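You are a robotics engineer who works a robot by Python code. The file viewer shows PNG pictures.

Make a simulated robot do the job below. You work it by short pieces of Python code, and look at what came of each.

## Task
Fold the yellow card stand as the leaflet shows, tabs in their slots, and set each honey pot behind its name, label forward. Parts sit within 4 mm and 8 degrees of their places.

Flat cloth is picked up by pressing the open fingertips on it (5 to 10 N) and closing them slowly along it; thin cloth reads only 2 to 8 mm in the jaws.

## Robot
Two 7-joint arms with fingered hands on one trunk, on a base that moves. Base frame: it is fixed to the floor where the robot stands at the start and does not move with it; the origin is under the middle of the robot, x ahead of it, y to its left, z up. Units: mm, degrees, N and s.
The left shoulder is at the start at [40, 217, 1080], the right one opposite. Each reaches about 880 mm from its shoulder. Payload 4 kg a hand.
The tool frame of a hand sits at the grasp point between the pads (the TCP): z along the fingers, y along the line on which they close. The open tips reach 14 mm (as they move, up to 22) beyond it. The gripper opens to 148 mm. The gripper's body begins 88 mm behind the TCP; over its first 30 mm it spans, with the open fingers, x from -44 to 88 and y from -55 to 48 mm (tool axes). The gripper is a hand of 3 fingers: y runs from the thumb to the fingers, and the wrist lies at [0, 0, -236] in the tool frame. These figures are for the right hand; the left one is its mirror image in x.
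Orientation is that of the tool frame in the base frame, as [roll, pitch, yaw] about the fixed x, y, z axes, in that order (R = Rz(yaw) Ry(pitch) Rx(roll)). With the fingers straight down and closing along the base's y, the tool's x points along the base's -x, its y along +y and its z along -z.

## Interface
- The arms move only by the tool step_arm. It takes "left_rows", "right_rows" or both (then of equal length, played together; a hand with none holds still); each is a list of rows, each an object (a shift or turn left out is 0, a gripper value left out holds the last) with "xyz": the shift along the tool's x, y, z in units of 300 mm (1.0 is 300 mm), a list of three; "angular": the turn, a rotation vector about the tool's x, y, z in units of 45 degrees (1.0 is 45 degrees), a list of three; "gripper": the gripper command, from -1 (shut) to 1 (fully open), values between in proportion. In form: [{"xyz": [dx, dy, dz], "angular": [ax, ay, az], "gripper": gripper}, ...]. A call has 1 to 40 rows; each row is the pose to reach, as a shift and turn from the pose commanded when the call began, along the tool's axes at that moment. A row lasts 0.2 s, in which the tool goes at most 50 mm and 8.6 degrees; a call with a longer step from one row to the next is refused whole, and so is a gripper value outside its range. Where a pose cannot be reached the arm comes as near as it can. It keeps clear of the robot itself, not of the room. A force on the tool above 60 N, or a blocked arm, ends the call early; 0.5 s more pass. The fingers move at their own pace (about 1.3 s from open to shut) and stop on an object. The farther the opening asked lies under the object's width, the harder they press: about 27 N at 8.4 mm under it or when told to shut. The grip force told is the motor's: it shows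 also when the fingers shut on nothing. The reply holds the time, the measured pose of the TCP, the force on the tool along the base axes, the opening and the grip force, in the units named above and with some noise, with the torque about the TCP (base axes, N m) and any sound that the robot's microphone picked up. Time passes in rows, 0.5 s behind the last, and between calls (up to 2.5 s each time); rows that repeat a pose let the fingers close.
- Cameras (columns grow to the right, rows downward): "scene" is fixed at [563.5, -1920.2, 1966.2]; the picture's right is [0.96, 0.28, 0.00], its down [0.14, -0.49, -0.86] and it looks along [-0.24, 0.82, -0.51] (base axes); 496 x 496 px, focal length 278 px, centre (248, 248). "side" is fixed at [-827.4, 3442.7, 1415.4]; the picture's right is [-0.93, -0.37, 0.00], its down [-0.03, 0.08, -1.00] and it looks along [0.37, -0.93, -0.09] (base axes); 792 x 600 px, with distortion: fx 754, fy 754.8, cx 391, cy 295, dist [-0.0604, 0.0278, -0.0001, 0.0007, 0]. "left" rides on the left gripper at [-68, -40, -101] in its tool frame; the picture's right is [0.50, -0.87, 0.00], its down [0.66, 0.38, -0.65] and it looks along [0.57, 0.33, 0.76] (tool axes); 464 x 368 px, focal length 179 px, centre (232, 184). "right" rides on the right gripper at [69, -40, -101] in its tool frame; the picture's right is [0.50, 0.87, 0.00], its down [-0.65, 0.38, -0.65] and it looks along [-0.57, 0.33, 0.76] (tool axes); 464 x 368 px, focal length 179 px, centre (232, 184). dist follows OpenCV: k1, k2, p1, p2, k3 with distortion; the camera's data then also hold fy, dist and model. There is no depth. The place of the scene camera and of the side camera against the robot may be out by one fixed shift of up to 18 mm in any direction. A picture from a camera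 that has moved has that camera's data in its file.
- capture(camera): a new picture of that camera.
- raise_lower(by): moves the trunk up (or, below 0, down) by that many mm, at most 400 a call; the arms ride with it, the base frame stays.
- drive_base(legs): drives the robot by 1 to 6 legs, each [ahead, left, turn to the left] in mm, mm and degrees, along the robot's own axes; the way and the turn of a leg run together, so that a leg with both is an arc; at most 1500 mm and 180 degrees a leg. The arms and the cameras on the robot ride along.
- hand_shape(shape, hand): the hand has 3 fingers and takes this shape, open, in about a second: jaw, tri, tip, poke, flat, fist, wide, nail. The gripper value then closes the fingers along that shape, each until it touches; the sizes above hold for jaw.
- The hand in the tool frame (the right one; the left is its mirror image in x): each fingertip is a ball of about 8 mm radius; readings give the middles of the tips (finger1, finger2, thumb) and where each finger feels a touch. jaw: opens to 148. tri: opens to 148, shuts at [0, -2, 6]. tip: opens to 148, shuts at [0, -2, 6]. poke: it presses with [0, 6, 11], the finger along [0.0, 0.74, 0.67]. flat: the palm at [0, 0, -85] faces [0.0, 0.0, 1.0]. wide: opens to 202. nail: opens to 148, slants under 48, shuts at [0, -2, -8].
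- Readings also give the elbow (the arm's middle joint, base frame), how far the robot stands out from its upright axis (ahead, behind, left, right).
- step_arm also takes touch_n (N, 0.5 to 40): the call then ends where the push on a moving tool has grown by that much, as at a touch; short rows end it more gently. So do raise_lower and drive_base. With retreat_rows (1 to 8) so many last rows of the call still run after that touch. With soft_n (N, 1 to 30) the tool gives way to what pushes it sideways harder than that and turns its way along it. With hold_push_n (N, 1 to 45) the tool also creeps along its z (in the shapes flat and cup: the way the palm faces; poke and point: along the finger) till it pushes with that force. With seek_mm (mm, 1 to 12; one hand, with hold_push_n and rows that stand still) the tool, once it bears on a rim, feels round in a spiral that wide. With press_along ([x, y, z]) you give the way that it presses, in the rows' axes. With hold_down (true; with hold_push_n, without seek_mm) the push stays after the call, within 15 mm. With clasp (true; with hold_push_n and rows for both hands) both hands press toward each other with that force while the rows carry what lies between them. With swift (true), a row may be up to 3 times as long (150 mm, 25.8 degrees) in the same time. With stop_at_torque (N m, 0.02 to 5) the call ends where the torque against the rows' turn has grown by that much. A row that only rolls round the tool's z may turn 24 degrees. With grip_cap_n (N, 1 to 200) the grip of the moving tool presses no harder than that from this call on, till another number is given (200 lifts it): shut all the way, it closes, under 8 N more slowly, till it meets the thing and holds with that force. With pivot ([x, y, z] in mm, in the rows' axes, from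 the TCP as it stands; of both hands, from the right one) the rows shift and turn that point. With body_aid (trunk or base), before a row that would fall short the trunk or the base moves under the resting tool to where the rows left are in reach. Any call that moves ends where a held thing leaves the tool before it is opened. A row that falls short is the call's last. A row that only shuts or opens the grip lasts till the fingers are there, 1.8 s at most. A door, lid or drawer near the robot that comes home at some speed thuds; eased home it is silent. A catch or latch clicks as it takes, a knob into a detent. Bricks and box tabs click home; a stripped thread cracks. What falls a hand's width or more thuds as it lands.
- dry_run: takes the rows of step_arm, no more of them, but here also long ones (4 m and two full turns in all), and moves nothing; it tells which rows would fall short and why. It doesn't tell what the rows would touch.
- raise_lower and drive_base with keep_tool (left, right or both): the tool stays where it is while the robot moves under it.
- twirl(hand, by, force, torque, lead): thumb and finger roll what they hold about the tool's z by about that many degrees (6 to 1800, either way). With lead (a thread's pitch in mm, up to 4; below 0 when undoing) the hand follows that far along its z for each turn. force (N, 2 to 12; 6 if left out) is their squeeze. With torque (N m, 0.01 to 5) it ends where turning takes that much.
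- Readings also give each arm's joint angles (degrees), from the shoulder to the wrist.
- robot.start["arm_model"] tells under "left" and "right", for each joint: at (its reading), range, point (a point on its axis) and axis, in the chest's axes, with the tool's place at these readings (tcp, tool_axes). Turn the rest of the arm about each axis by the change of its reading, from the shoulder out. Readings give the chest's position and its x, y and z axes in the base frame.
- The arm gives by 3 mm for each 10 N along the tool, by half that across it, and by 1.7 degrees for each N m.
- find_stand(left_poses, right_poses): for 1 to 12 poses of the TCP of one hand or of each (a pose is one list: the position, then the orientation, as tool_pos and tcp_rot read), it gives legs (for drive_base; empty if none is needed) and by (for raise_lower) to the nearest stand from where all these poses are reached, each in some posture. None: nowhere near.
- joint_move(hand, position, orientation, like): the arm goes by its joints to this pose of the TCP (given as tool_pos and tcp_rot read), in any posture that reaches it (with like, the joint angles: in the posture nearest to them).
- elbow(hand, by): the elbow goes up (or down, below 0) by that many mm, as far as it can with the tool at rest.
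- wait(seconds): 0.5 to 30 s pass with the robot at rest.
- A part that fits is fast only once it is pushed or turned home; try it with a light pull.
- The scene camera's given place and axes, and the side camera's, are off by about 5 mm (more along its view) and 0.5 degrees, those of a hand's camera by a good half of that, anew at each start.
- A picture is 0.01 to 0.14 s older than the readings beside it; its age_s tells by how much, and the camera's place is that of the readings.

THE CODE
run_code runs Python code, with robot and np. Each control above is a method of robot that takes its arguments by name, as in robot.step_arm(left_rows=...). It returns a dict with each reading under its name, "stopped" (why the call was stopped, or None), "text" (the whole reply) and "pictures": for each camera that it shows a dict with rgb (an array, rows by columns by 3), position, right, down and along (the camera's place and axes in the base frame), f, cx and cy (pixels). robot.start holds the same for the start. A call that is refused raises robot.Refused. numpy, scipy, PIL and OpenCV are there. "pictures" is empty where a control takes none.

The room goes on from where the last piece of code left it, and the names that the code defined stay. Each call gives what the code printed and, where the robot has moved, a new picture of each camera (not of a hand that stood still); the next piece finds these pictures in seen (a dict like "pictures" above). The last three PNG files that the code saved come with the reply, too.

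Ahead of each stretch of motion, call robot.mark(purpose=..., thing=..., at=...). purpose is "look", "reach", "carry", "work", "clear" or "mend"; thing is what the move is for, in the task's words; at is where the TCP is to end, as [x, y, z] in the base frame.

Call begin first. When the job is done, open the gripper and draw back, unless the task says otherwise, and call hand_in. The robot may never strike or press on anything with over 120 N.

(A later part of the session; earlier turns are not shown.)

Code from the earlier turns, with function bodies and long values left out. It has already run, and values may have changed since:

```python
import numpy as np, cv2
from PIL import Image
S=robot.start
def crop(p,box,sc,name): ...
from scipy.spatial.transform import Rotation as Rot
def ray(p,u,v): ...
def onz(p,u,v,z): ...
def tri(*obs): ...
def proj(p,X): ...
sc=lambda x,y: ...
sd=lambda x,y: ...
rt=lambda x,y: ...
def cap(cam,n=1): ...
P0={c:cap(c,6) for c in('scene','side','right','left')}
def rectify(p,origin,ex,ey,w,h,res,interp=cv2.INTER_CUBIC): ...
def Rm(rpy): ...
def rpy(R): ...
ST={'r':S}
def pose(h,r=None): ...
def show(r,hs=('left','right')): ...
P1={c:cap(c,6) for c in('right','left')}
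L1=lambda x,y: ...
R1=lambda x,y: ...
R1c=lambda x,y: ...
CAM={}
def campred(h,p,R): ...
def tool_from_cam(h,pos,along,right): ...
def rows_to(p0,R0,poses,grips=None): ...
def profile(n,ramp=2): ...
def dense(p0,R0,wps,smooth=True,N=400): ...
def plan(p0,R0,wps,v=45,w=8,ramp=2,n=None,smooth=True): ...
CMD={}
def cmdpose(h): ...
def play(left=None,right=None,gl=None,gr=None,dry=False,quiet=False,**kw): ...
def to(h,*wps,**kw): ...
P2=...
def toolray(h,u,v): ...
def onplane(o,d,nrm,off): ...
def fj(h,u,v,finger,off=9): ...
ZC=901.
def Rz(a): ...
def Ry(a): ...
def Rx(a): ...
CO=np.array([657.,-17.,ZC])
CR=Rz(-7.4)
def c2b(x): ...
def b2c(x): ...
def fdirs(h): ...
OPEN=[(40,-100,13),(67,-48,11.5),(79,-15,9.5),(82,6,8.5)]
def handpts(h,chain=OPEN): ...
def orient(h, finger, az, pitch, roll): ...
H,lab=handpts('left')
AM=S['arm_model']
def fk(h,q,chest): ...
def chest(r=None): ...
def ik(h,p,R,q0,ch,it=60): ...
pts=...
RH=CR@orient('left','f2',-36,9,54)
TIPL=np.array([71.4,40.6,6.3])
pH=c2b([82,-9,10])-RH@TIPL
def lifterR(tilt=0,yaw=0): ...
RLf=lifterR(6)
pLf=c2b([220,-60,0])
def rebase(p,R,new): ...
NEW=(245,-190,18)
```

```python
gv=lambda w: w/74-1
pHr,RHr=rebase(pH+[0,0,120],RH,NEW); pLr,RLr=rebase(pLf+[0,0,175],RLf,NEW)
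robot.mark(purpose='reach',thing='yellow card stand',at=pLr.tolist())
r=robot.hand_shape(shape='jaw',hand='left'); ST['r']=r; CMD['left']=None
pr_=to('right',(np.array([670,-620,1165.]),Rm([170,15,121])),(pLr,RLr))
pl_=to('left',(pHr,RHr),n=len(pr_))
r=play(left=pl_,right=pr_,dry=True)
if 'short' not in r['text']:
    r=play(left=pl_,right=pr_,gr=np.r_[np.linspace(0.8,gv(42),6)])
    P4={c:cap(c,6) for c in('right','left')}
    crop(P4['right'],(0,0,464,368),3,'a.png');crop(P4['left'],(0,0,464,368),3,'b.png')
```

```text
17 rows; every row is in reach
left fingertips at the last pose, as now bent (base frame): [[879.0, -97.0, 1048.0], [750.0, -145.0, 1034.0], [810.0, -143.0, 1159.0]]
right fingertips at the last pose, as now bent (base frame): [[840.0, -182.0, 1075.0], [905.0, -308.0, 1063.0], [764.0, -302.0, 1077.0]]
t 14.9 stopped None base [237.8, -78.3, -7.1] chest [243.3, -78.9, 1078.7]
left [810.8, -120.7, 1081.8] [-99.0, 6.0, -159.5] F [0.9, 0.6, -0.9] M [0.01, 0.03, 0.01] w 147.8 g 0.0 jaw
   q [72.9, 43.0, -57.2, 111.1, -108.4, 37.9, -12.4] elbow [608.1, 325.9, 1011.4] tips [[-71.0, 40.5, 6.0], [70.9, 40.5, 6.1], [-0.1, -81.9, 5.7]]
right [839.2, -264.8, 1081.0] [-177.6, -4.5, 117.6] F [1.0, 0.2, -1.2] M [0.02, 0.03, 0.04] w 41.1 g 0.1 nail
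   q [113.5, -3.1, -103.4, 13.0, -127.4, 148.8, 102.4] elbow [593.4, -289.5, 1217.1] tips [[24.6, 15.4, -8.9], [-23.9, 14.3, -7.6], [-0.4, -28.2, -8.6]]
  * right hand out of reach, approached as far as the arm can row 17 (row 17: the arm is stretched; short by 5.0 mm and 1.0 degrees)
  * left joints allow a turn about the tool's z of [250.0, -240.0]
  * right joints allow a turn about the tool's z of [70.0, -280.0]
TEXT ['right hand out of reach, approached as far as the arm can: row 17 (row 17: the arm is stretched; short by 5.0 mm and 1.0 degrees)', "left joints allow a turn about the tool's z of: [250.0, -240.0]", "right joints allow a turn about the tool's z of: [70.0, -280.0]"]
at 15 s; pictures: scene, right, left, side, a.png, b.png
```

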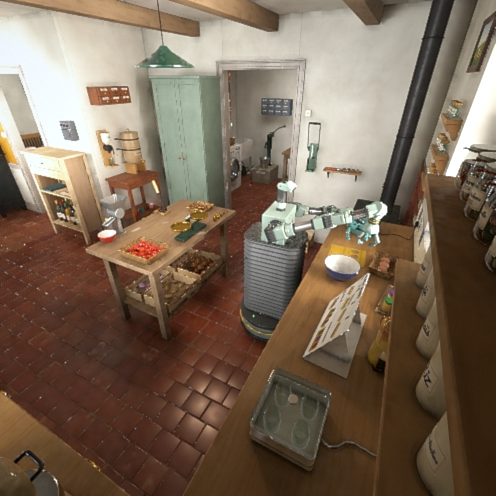

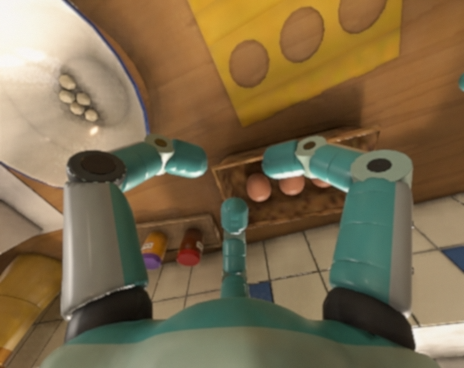

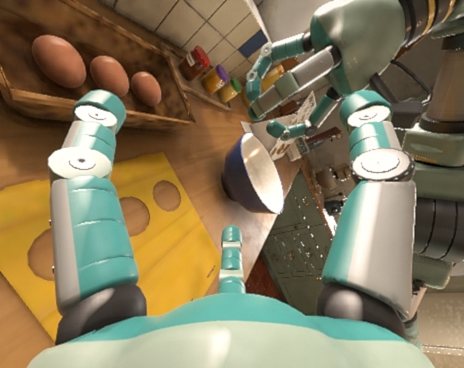

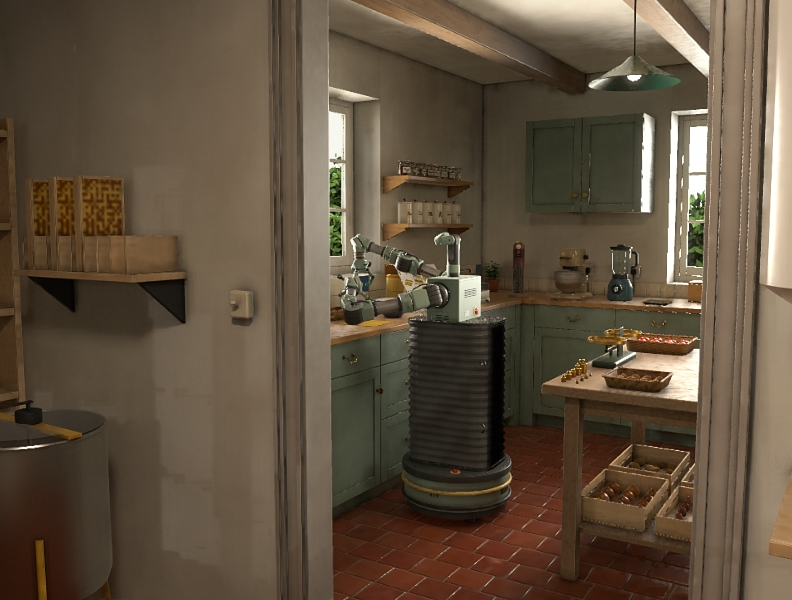

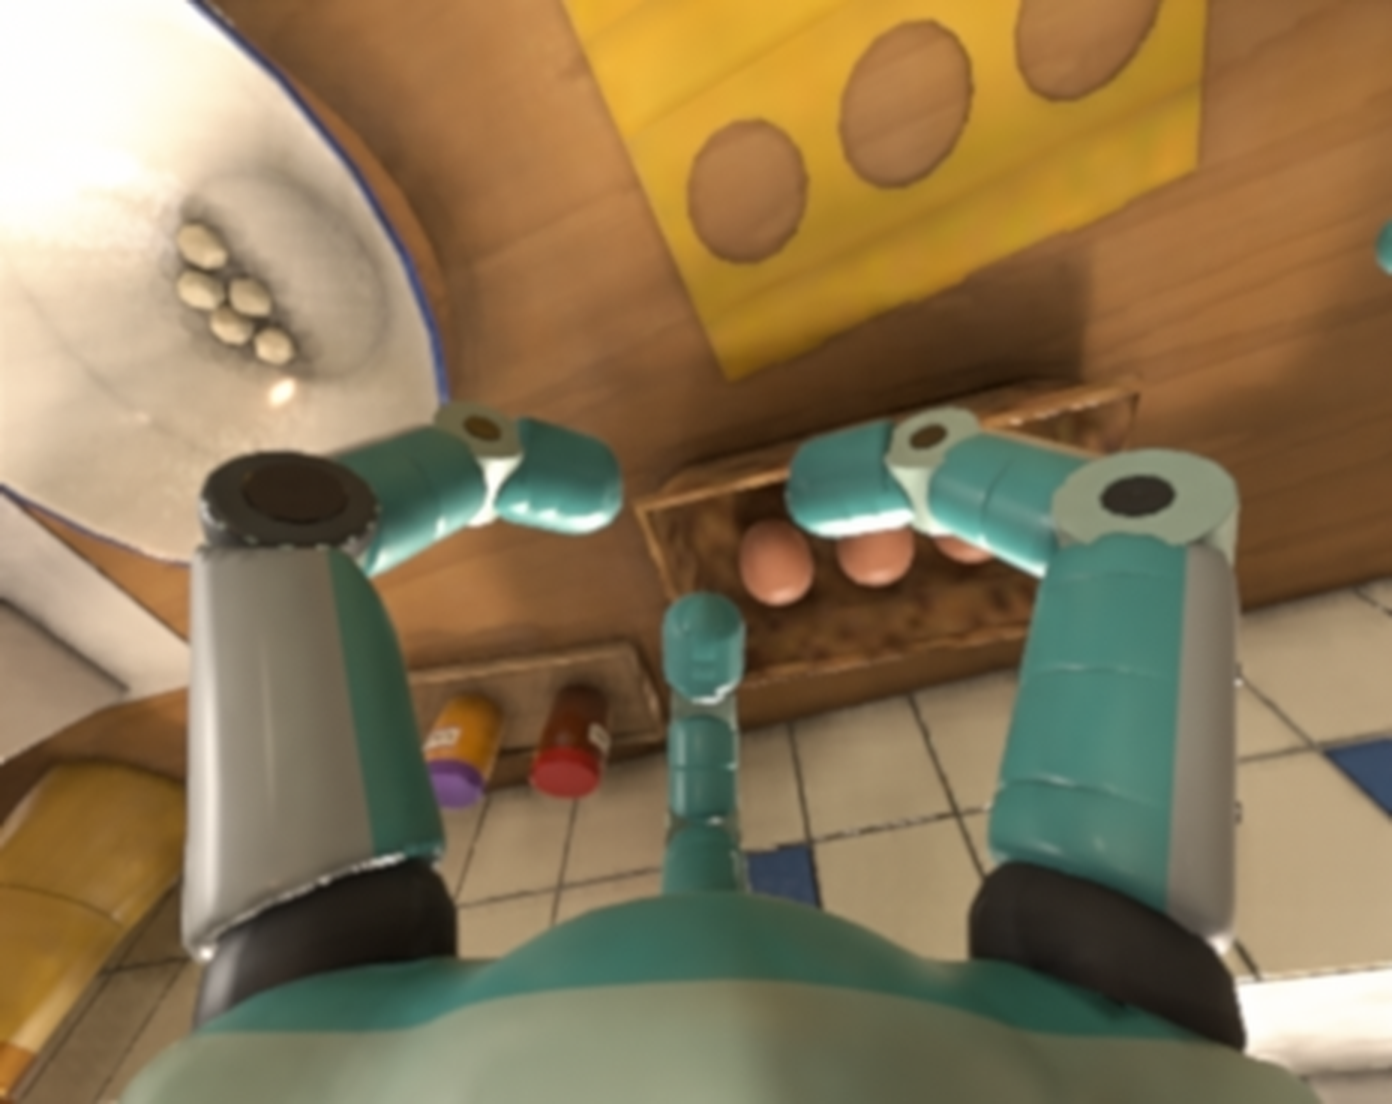

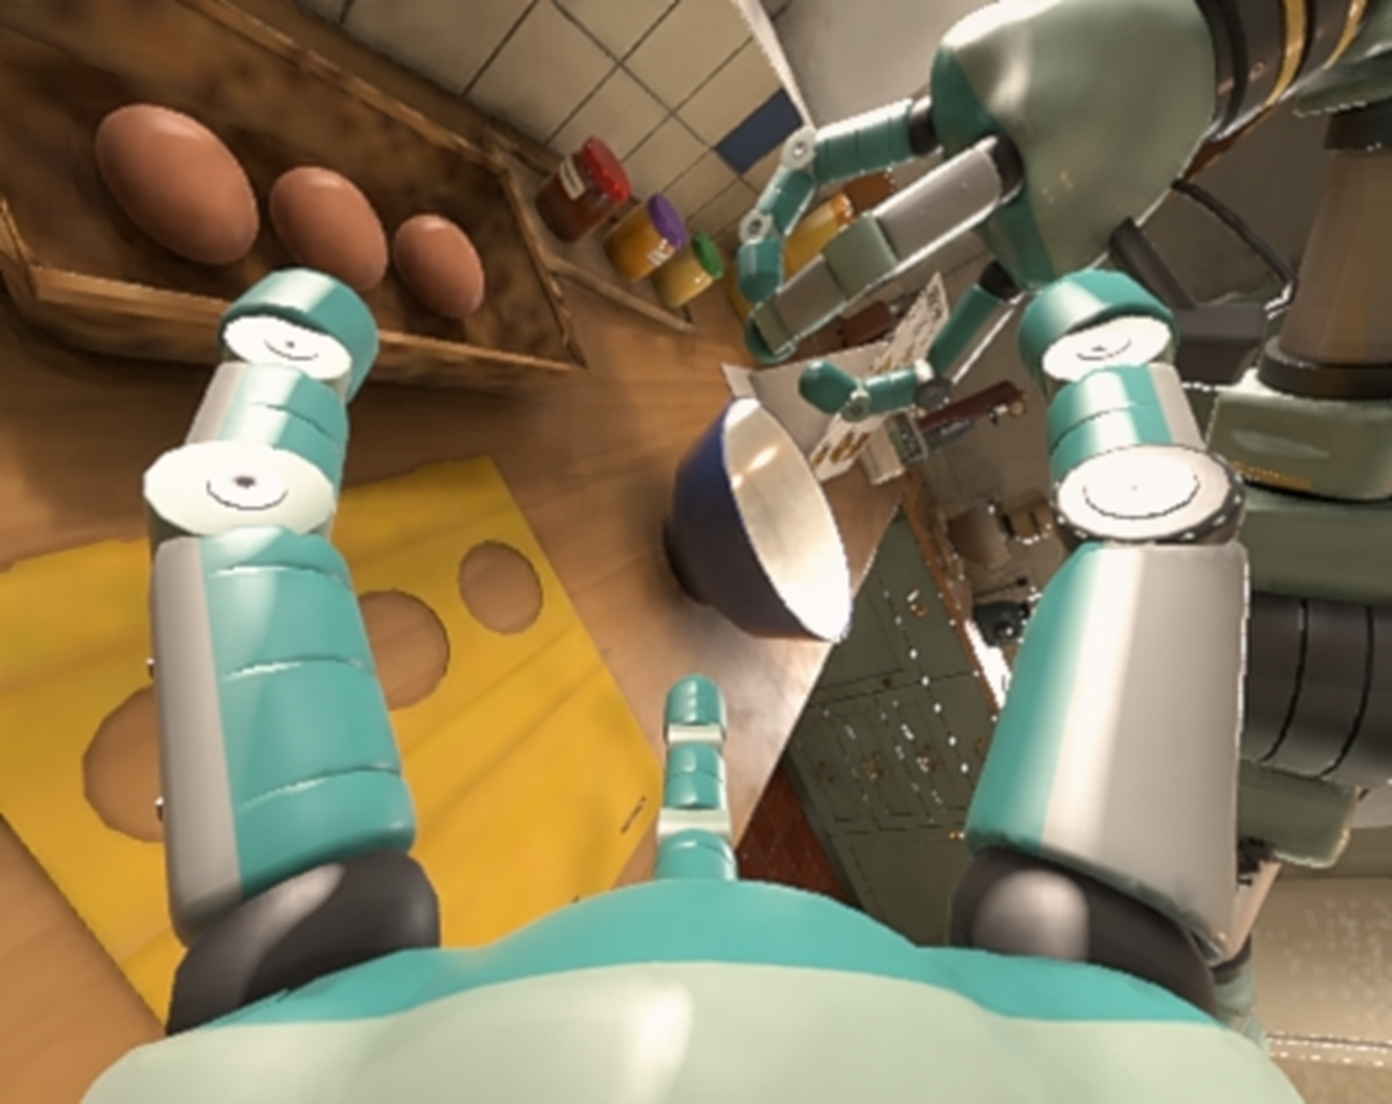

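```python
print('nail thumb',fj('right',295/3,495/3,'thumb',11),fj('right',482/3,428/3,'thumb',9))
print('nail f1',fj('right',1137/3,497/3,'f',11),fj('right',926/3,436/3,'f',9))
def top(p,z=1.5,x0=260,y0=20,w=260,h=280,res=0.4): return rectify(p,c2b([x0,y0,z]),-CR[:,1],-CR[:,0],w,h,res)
def grid(im,x0=260,y0=20,res=0.4,xs=(0,12,94,124,207,238),ys=(0,-109,-218)):
    im=im.copy()
    for x in xs: im[int(round((x0-x)/res)),::8]=(255,0,0)
    for y in ys: im[::8,int(round((y0-y)/res))]=(255,0,0)
    return im
Image.fromarray(np.hstack([grid(top(P4['right'])),grid(top(P4['left']))])).save('a.png')
Image.fromarray(np.hstack([grid(top(P1['right'])),grid(top(P1['left']))])).save('b.png')
a=np.array(Image.fromarray(P4['right']['rgb']).crop((135,215,215,275)).resize((640,480),Image.LANCZOS))
b=np.array(Image.fromarray(P4['left']['rgb']).crop((170,42,250,102)).resize((640,480),Image.LANCZOS))
Image.fromarray(np.hstack([a,b])).save('c.png')
```

```text
nail thumb [ 63.1 -46. ] [ 49.6 -12.9]
nail f1 [ 65.9 -48.4] [ 51.  -16.9]
at 15 s; pictures: a.png, b.png, c.png
```

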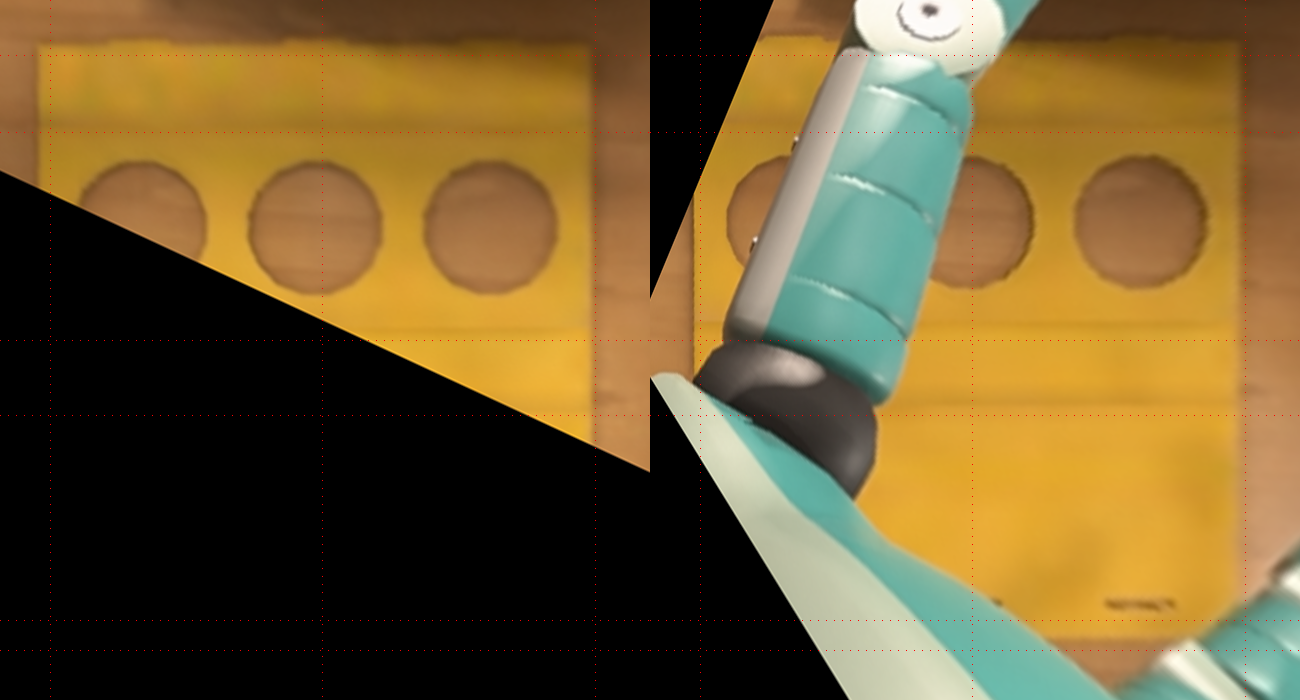

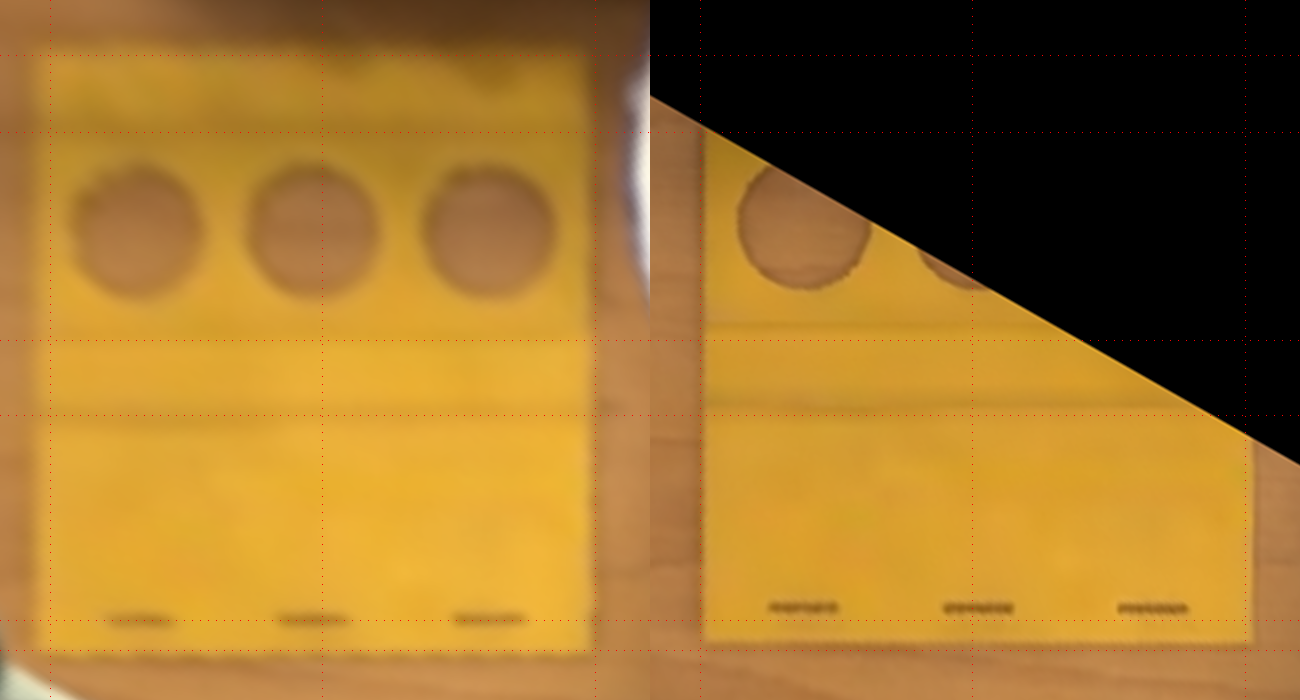

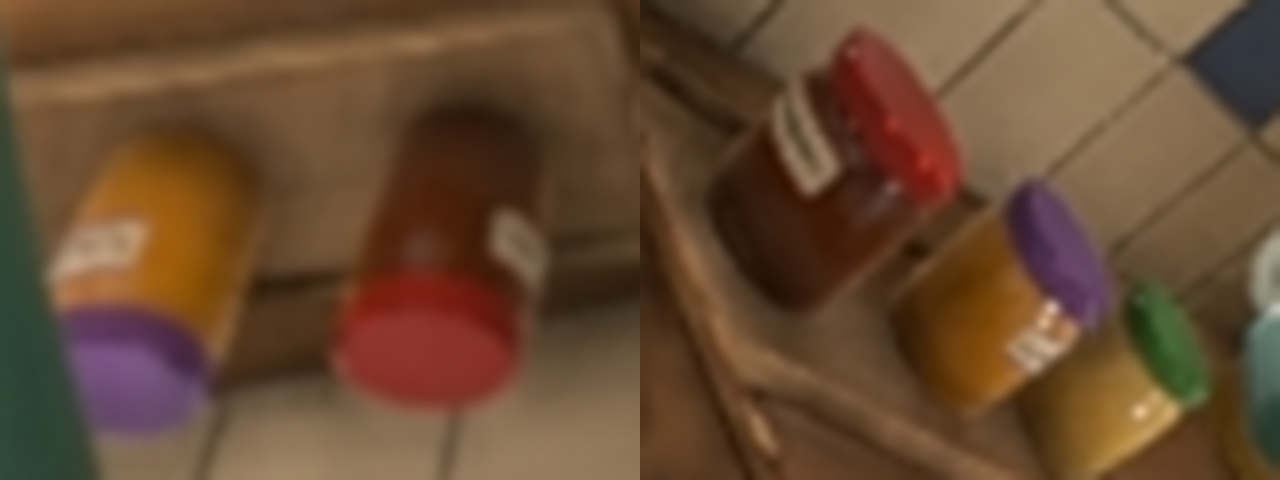

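```python
CO=c2b([3,2,0])
robot.mark(purpose='reach',thing='yellow card stand',at=(pLf+[0,0,175]).round().tolist())
r=robot.drive_base(legs=[[-3,-112,25.1]]); show(r); CMD={}
P5={c:cap(c,6) for c in('right','left')}
Image.fromarray(np.hstack([grid(top(P5[c]),xs=(0,13.5,94,126,206.5,239.5),ys=(0,-110,-220)) for c in('right','left')])).save('a.png')
```

```text
t 16.8 stopped None base [245.9, -187.6, 17.8] chest [250.2, -188.0, 1078.1]
left [783.7, 12.2, 1081.0] [-98.9, 6.0, -134.5] F [0.4, -0.1, 0.9] M [0.0, 0.01, 0.0] w 147.8 g 0.0 jaw
   q [72.9, 43.0, -57.2, 111.1, -108.4, 37.9, -12.4] elbow [409.2, 332.8, 1010.4] tips [[-71.0, 40.5, 6.0], [70.9, 40.5, 6.1], [-0.1, -81.9, 5.7]]
right [868.4, -105.3, 1081.2] [-177.5, -4.4, 142.6] F [0.6, 0.3, -0.1] M [-0.01, -0.01, -0.02] w 41.1 g 0.0 nail
   q [113.5, -3.3, -103.7, 12.4, -127.5, 149.1, 101.8] elbow [654.7, -234.7, 1217.7] tips [[24.6, 15.4, -8.9], [-23.9, 14.3, -7.6], [-0.4, -28.2, -8.6]]
at 17 s; pictures: scene, right, left, side, a.png
```

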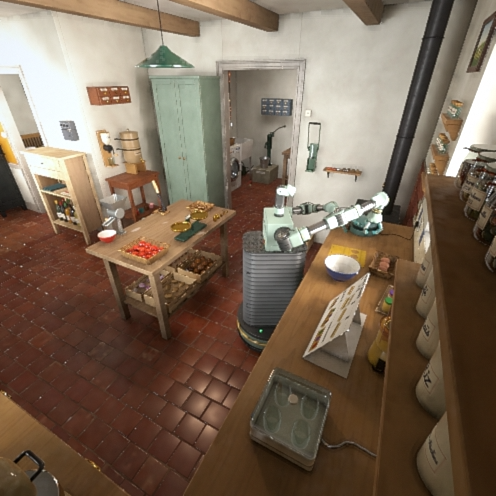

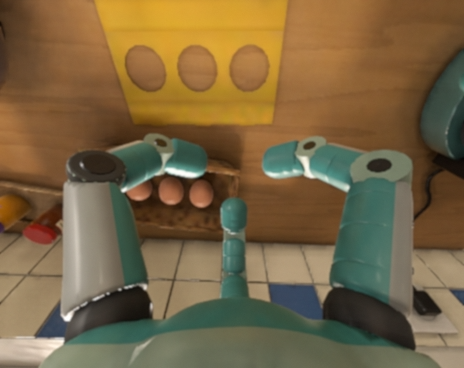

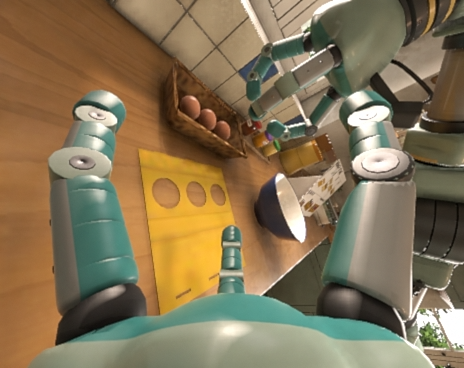

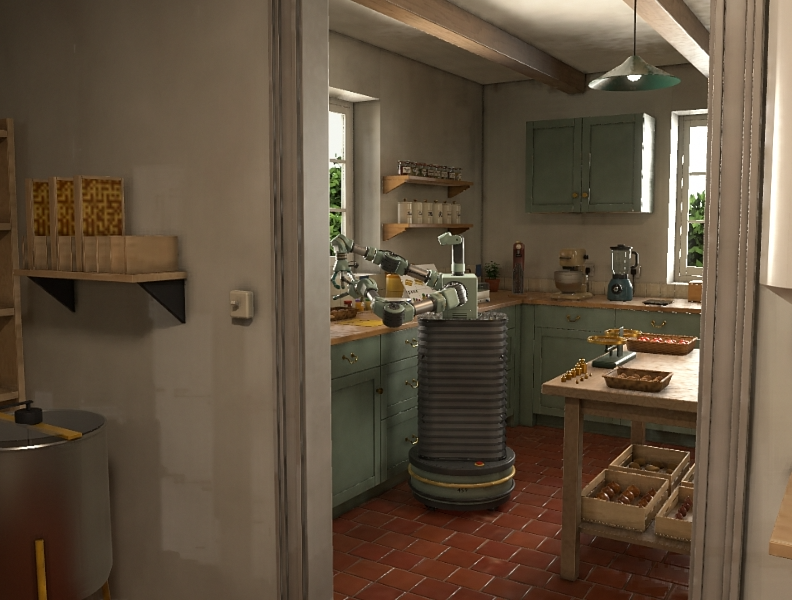

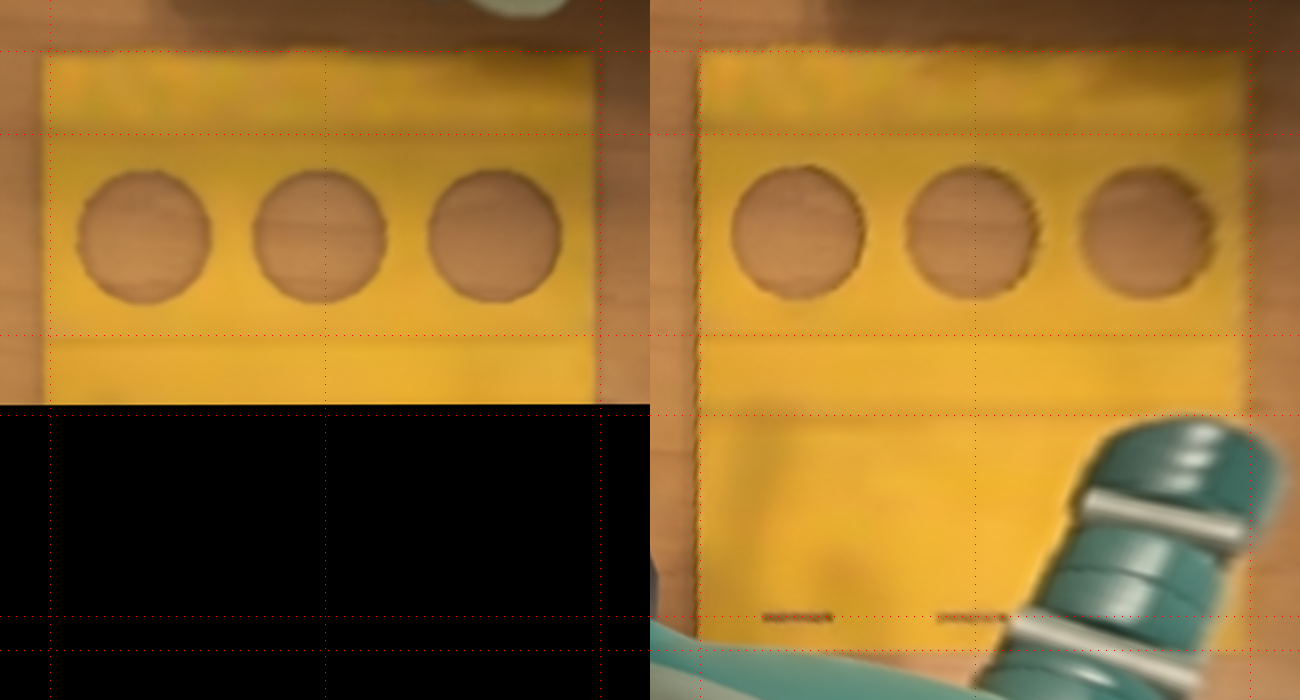

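```python
crop(P5['right'],(110,100,290,240),6,'a.png');crop(P5['left'],(130,40,290,180),6,'b.png')
R4=lambda x,y:(P4['right'],x/3,y/3); L4=lambda x,y:(P4['left'],x/3,y/3)
for nm,o in(('basket FL',[R4(1138,395),L4(35,292),(P5['right'],238,171)]),('basket FR',[R4(640,508),L4(582,368)])):
    X,e=tri(*o); print(nm,X,b2c(X),e)
```

```text
basket FL [ 951.6 -104.3  951. ] [300.3 -50.7  50. ] [5.3, 1.6, 3.9]
basket FR [ 889.1 -329.4  947.8] [ 267.4 -281.9   46.8] [1.6, 1.6]
at 17 s; pictures: a.png, b.png
```

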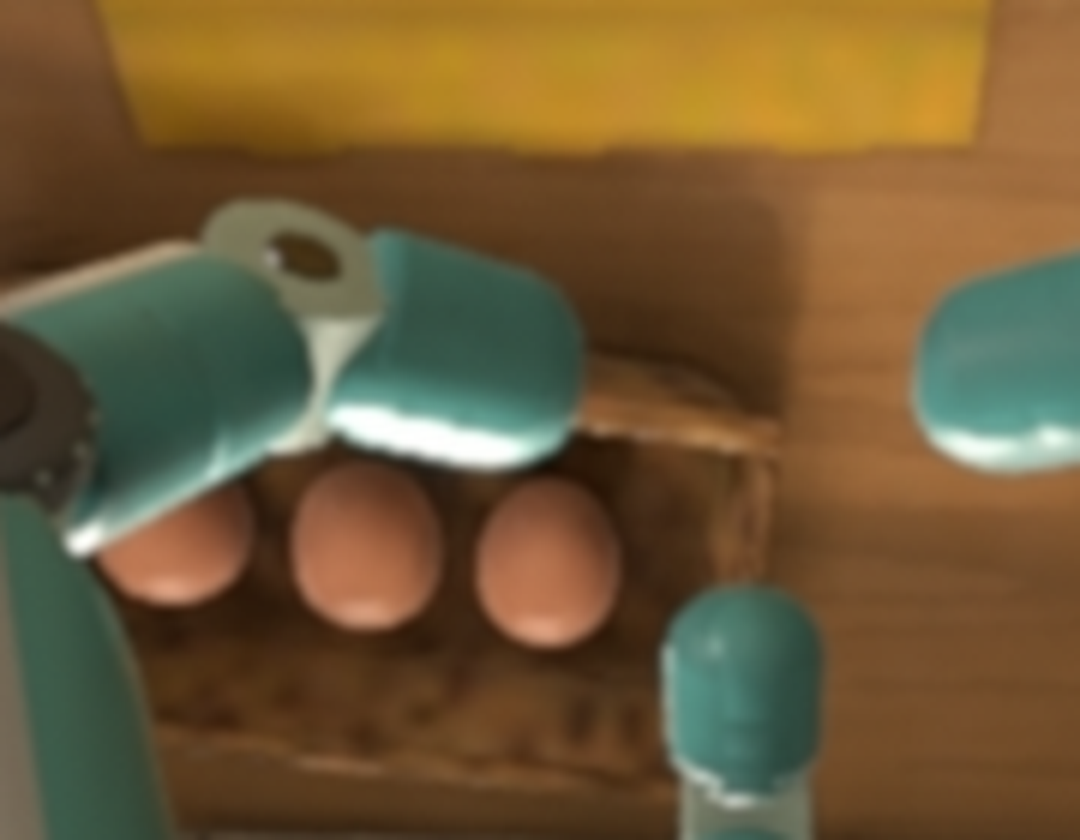

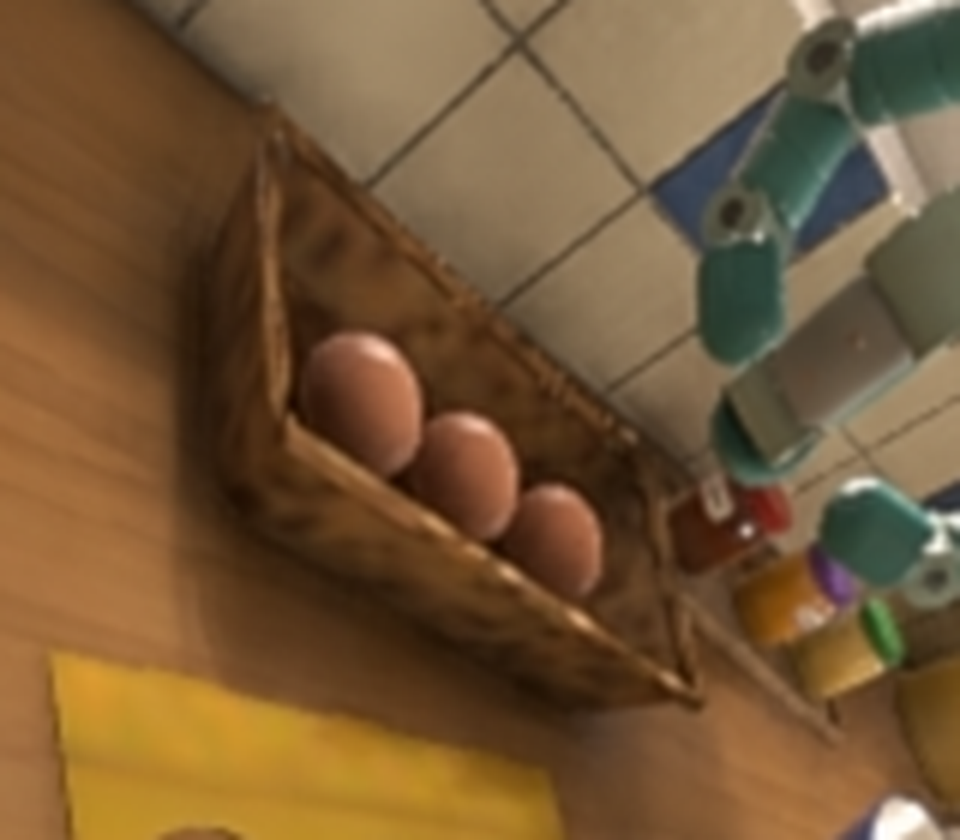

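```python
TIPL=np.array([70.9,40.5,6.1]); TIPR=np.array([-23.9,14.3,-7.6])
def holder(X,Y,Z,R=None):
    R=RH if R is None else R
    return c2b([X,Y,Z])-R@TIPL,R
def lifter(X,Y,Z,tilt=4,yaw=12):
    R=lifterR(tilt,yaw); return c2b([X,Y,Z])-R@TIPR,R
NAIL=[(40,-100,13),(65,-47,11.5),(50,-14,9.5),(28,-8,8.5)]
HR,labR=handpts('right',NAIL)
def clearance(pl,pr,HL=H,HR_=None):
    HR_=HR if HR_ is None else HR_
    A=HL[:,:3]@pl[1].T+pl[0];B=HR_[:,:3]@pr[1].T+pr[0]
    D=np.linalg.norm(A[:,None]-B[None],axis=2)-HL[:,3][:,None]-HR_[:,3][None]
    i,j=np.unravel_index(D.argmin(),D.shape); return round(float(D.min())),str(lab[i]),str(labR[j])
pr_=to('right',lifter(258,-19,90),lifter(257,-19,20),v=35)
pl_=to('left',holder(83,-9,22),n=len(pr_))
print([clearance(a,b) for a,b in zip(pl_,pr_)])
B=HR[:,:3]@pr_[-1][1].T+pr_[-1][0]; print('basket clr',(np.linalg.norm((B-c2b([300,-50,50]))[:,:2],axis=1)-HR[:,3])[labR=='f2'].min())
r=play(left=pl_,right=pr_,dry=True)
if 'short' not in r['text']:
    robot.mark(purpose='reach',thing='yellow card stand',at=pr_[-1][0].round().tolist())
    r=play(left=pl_,right=pr_)
    P6={c:cap(c,6) for c in('right','left')}
    crop(P6['right'],(0,0,464,368),3,'a.png');crop(P6['left'],(0,0,464,368),3,'b.png')
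    Image.fromarray(np.hstack([grid(top(P6[c],x0=280),x0=280,xs=(0,13.5,94,126,206.5,239.5),ys=(0,-110,-220)) for c in('right','left')])).save('c.png')
```

```text
[(55, 'th', 'f1'), (54, 'th', 'f1'), (48, 'th', 'cam'), (44, 'th', 'cam'), (42, 'th', 'cam'), (44, 'th', 'cam'), (45, 'th', 'cam')]
basket clr 26.966691316444454
7 rows; every row is in reach
left fingertips at the last pose, as now bent (base frame): [[839.0, 65.0, 937.0], [741.0, -35.0, 923.0], [795.0, -8.0, 1051.0]]
right fingertips at the last pose, as now bent (base frame): [[867.0, -50.0, 924.0], [911.0, -72.0, 920.0], [871.0, -101.0, 924.0]]
t 19.7 stopped None base [246.0, -187.7, 17.7] chest [251.7, -189.4, 1080.0]
left [787.9, 11.1, 972.7] [-99.0, 6.2, -134.7] F [-0.3, 0.6, -0.1] M [-0.02, -0.02, 0.04] w 147.8 g 0.0 jaw
   q [59.8, 42.6, -59.5, 109.0, -107.3, 27.7, -21.3] elbow [387.6, 322.2, 949.0] tips [[-71.0, 40.5, 6.0], [70.9, 40.5, 6.1], [-0.1, -81.9, 5.7]]
right [881.7, -75.5, 913.5] [-178.0, -3.5, 154.5] F [-0.1, 1.5, 0.1] M [-0.01, 0.02, -0.01] w 41.1 g 0.0 nail
   q [95.9, 4.7, -86.7, 37.8, -129.4, 123.5, 124.1] elbow [698.2, -272.0, 1119.1] tips [[24.6, 15.4, -8.9], [-23.9, 14.3, -7.6], [-0.4, -28.2, -8.6]]
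  * left joints allow a turn about the tool's z of [230.0, -250.0]
  * right joints allow a turn about the tool's z of [50.0, -300.0]
TEXT ["left joints allow a turn about the tool's z of: [230.0, -250.0]", "right joints allow a turn about the tool's z of: [50.0, -300.0]"]
Traceback (most recent call last):
  File "code17", line 25, in <module>
    Image.fromarray(np.hstack([grid(top(P6[c],x0=280),x0=280,xs=(0,13.5,94,126,206.5,239.5),ys=(0,-110,-220)) for c in('right','left')])).save('c.png')
                               ~~~~^^^^^^^^^^^^^^^^^^^^^^^^^^^^^^^^^^^^^^^^^^^^^^^^^^^^^^^^^^^^^^^^^^^^^^^^^^
  File "code14", line 7, in grid
    for x in xs: im[int(round((x0-x)/res)),::8]=(255,0,0)
                 ~~^^^^^^^^^^^^^^^^^^^^^^^^^^^^
IndexError: index 700 is out of bounds for axis 0 with size 700
at 20 s; pictures: scene, right, left, side, a.png, b.png
```

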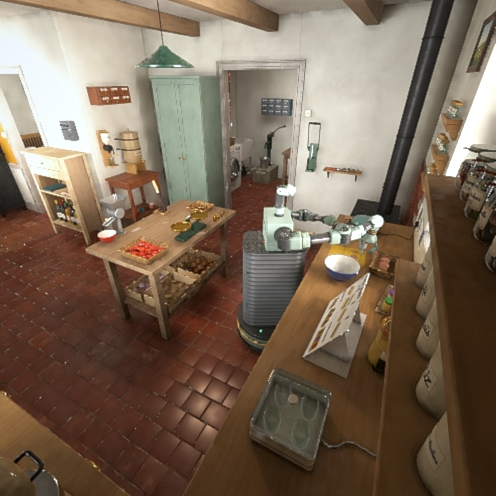

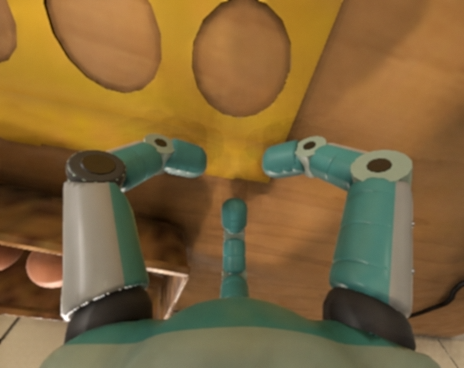

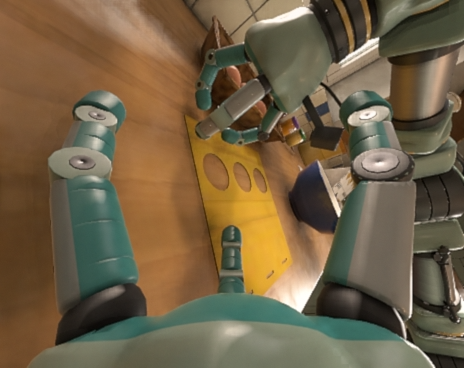

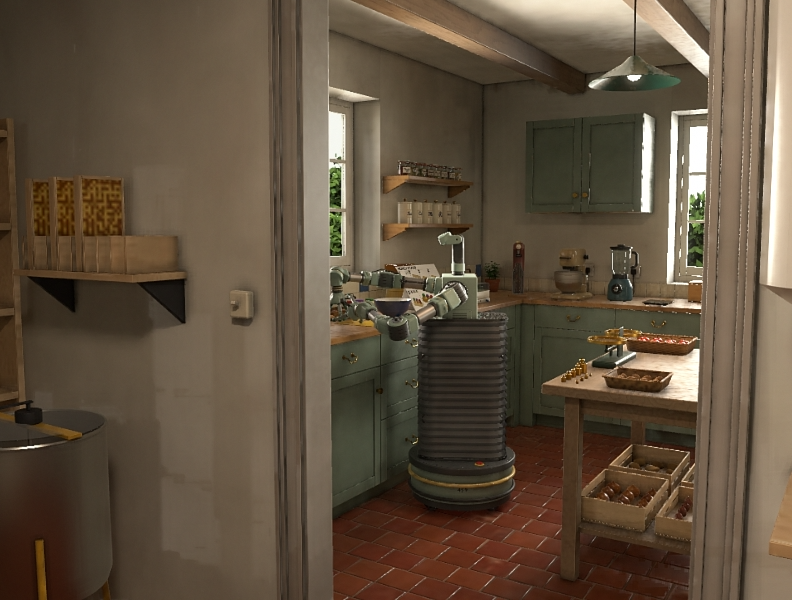

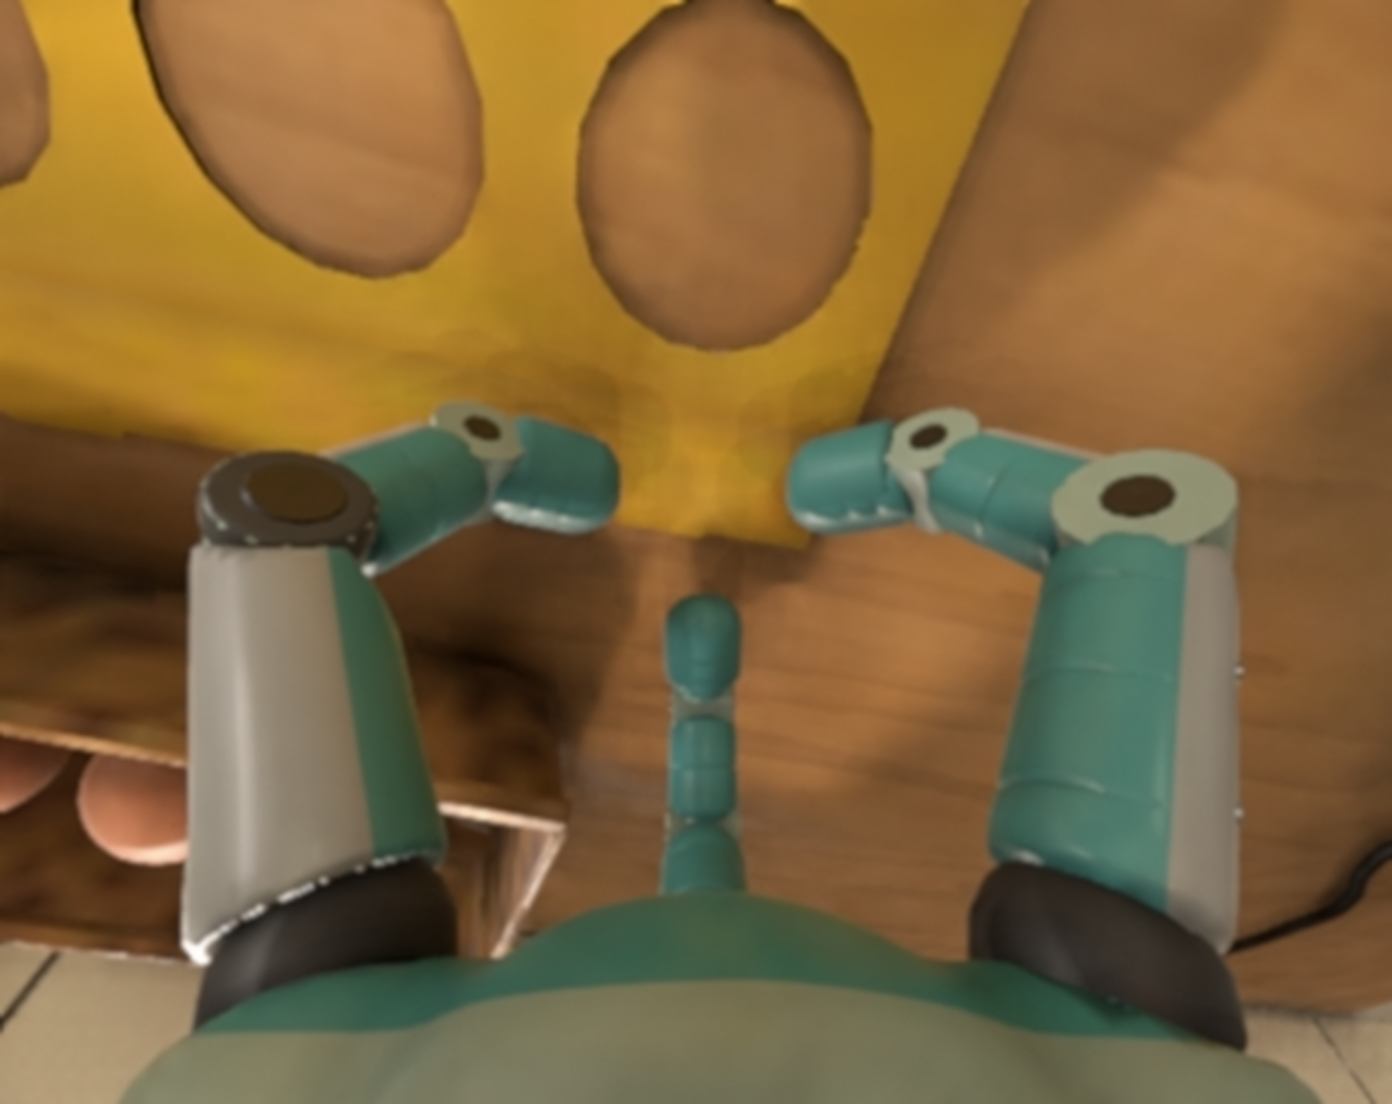

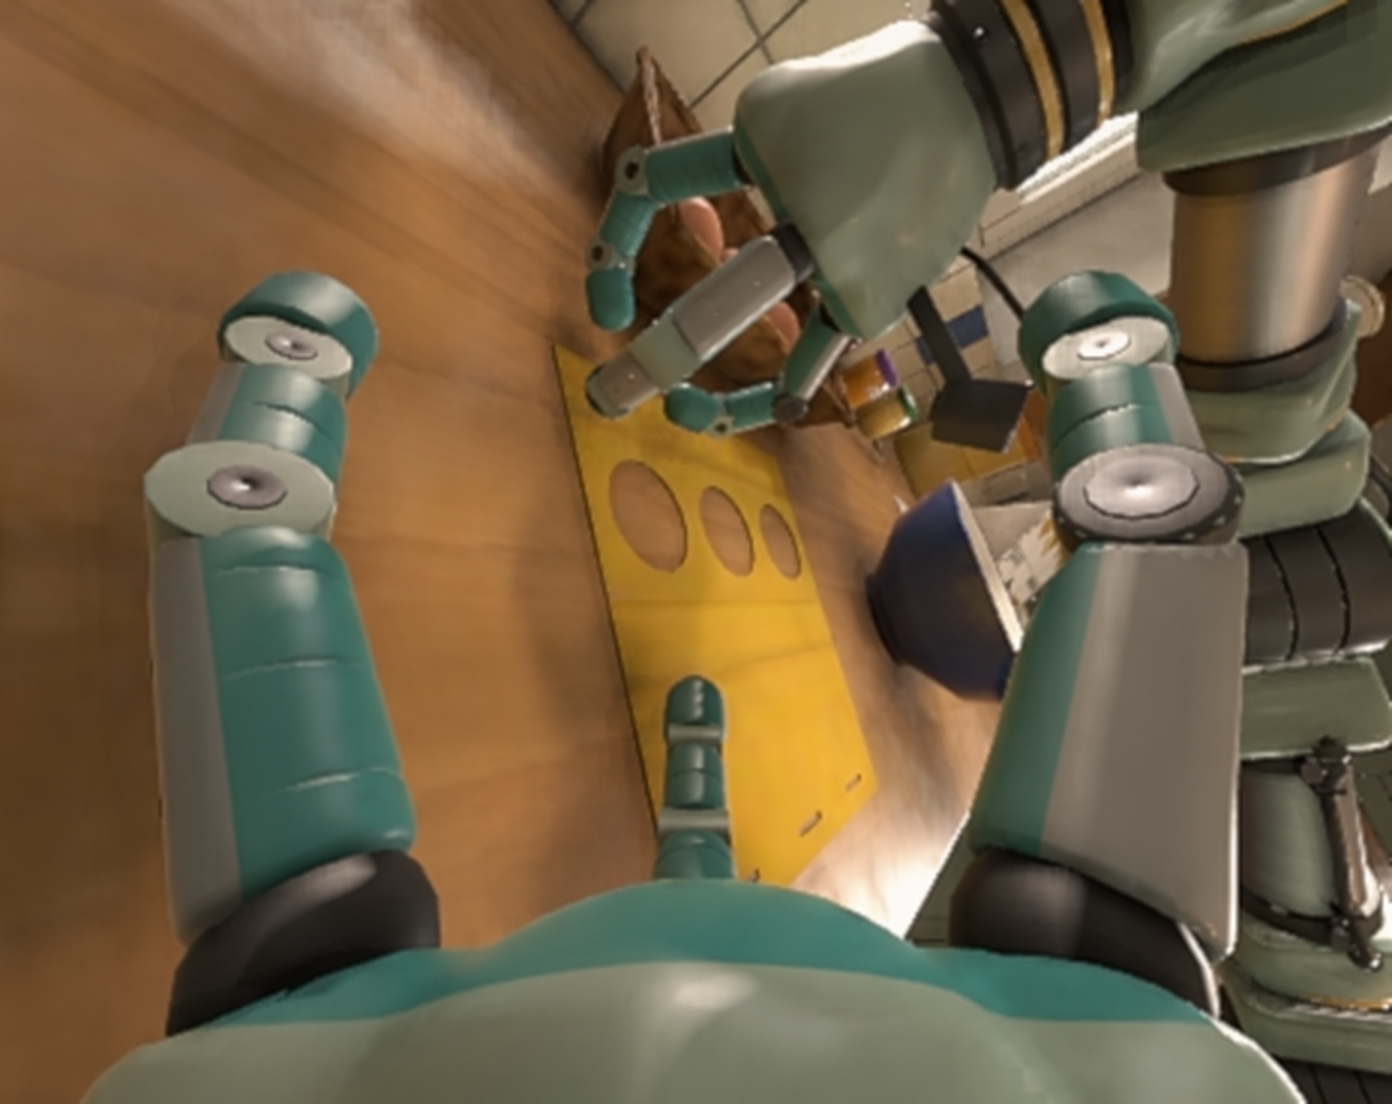

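```python
def grid(im,x0=260,y0=20,res=0.4,xs=(0,13.5,94,126,206.5,239.5),ys=(0,-110,-220)):
    im=im.copy()
    for x in xs:
        k=int(round((x0-x)/res))
        if 0<=k<im.shape[0]: im[k,::8]=(255,0,0)
    for y in ys:
        k=int(round((y0-y)/res))
        if 0<=k<im.shape[1]: im[::8,k]=(255,0,0)
    return im
Image.fromarray(np.hstack([grid(top(P6[c],z=1,x0=270),x0=270) for c in('right','left')])).save('c.png')
LEN=(94,32,80.5,33)
def prof(a1=0,a2=0,a3=0,z0=1.):
    pts=[np.array([0,z0]),np.array([LEN[0],z0])];a=0
    for L,b in zip(LEN[1:],(a1,a2,a3)):
        a+=b;pts.append(pts[-1]+L*np.array([np.cos(np.radians(a)),np.sin(np.radians(a))]))
    return np.array(pts)
def tips(h,r=None):
    r=r or ST['r'];p,R=pose(h,r);return np.array(r[h+'_fingertips'])@R.T+p
def overlay(p,box,s,name=None,ang=None,extra=None,tip=True,rot=0):
    im=np.array(Image.fromarray(p['rgb']).crop(box).resize((int((box[2]-box[0])*s),int((box[3]-box[1])*s)),Image.LANCZOS))
    def px(X): return (proj(p,X)-box[:2])*s
    def dots(A,B,col):
        Q=np.linspace(A,B,max(2,int(np.linalg.norm(B-A)/4)))
        Q=Q[(Q-p['position'])@p['along']>10]
        if len(Q):
            for u in px(Q):
                if np.abs(u).max()<1e4: cv2.circle(im,(int(u[0]),int(u[1])),1,col,-1)
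    if ang is not None:
        q=prof(*ang)
        for x,z in q: dots(c2b([x,0,z]),c2b([x,-220,z]),(255,0,0))
        for y in(0,-220):
            for a,b in zip(q[:-1],q[1:]): dots(c2b([a[0],y,a[1]]),c2b([b[0],y,b[1]]),(255,0,0))
    if tip:
        for h in('left','right'):
            for t in tips(h):
                d=(t-p['position'])@p['along']
                if d>20:
                    u=px(t)[0]; cv2.circle(im,(int(u[0]),int(u[1])),int(8*p['f']/d*s),(255,0,255),1)
    if extra is not None:
        for u in px(extra): cv2.circle(im,(int(u[0]),int(u[1])),2,(0,0,255),-1)
    im=np.ascontiguousarray(np.rot90(im,rot))
    if name: Image.fromarray(im).save(name)
    return im
overlay(P6['left'],(170,70,310,300),5,'a.png',(0,0,0),rot=1)
overlay(P6['right'],(150,90,320,240),6,'b.png',(0,0,0))
print(b2c(tips('left')),b2c(tips('right')))
```

```text
[[168.3 102.6  38.7]
 [ 82.9  -9.6  23.3]
 [132.7  24.8 151.2]] [[209.4  -8.7  22.3]
 [255.  -24.8  18.1]
 [219.6 -57.9  22. ]]
at 20 s; pictures: c.png, a.png, b.png
```

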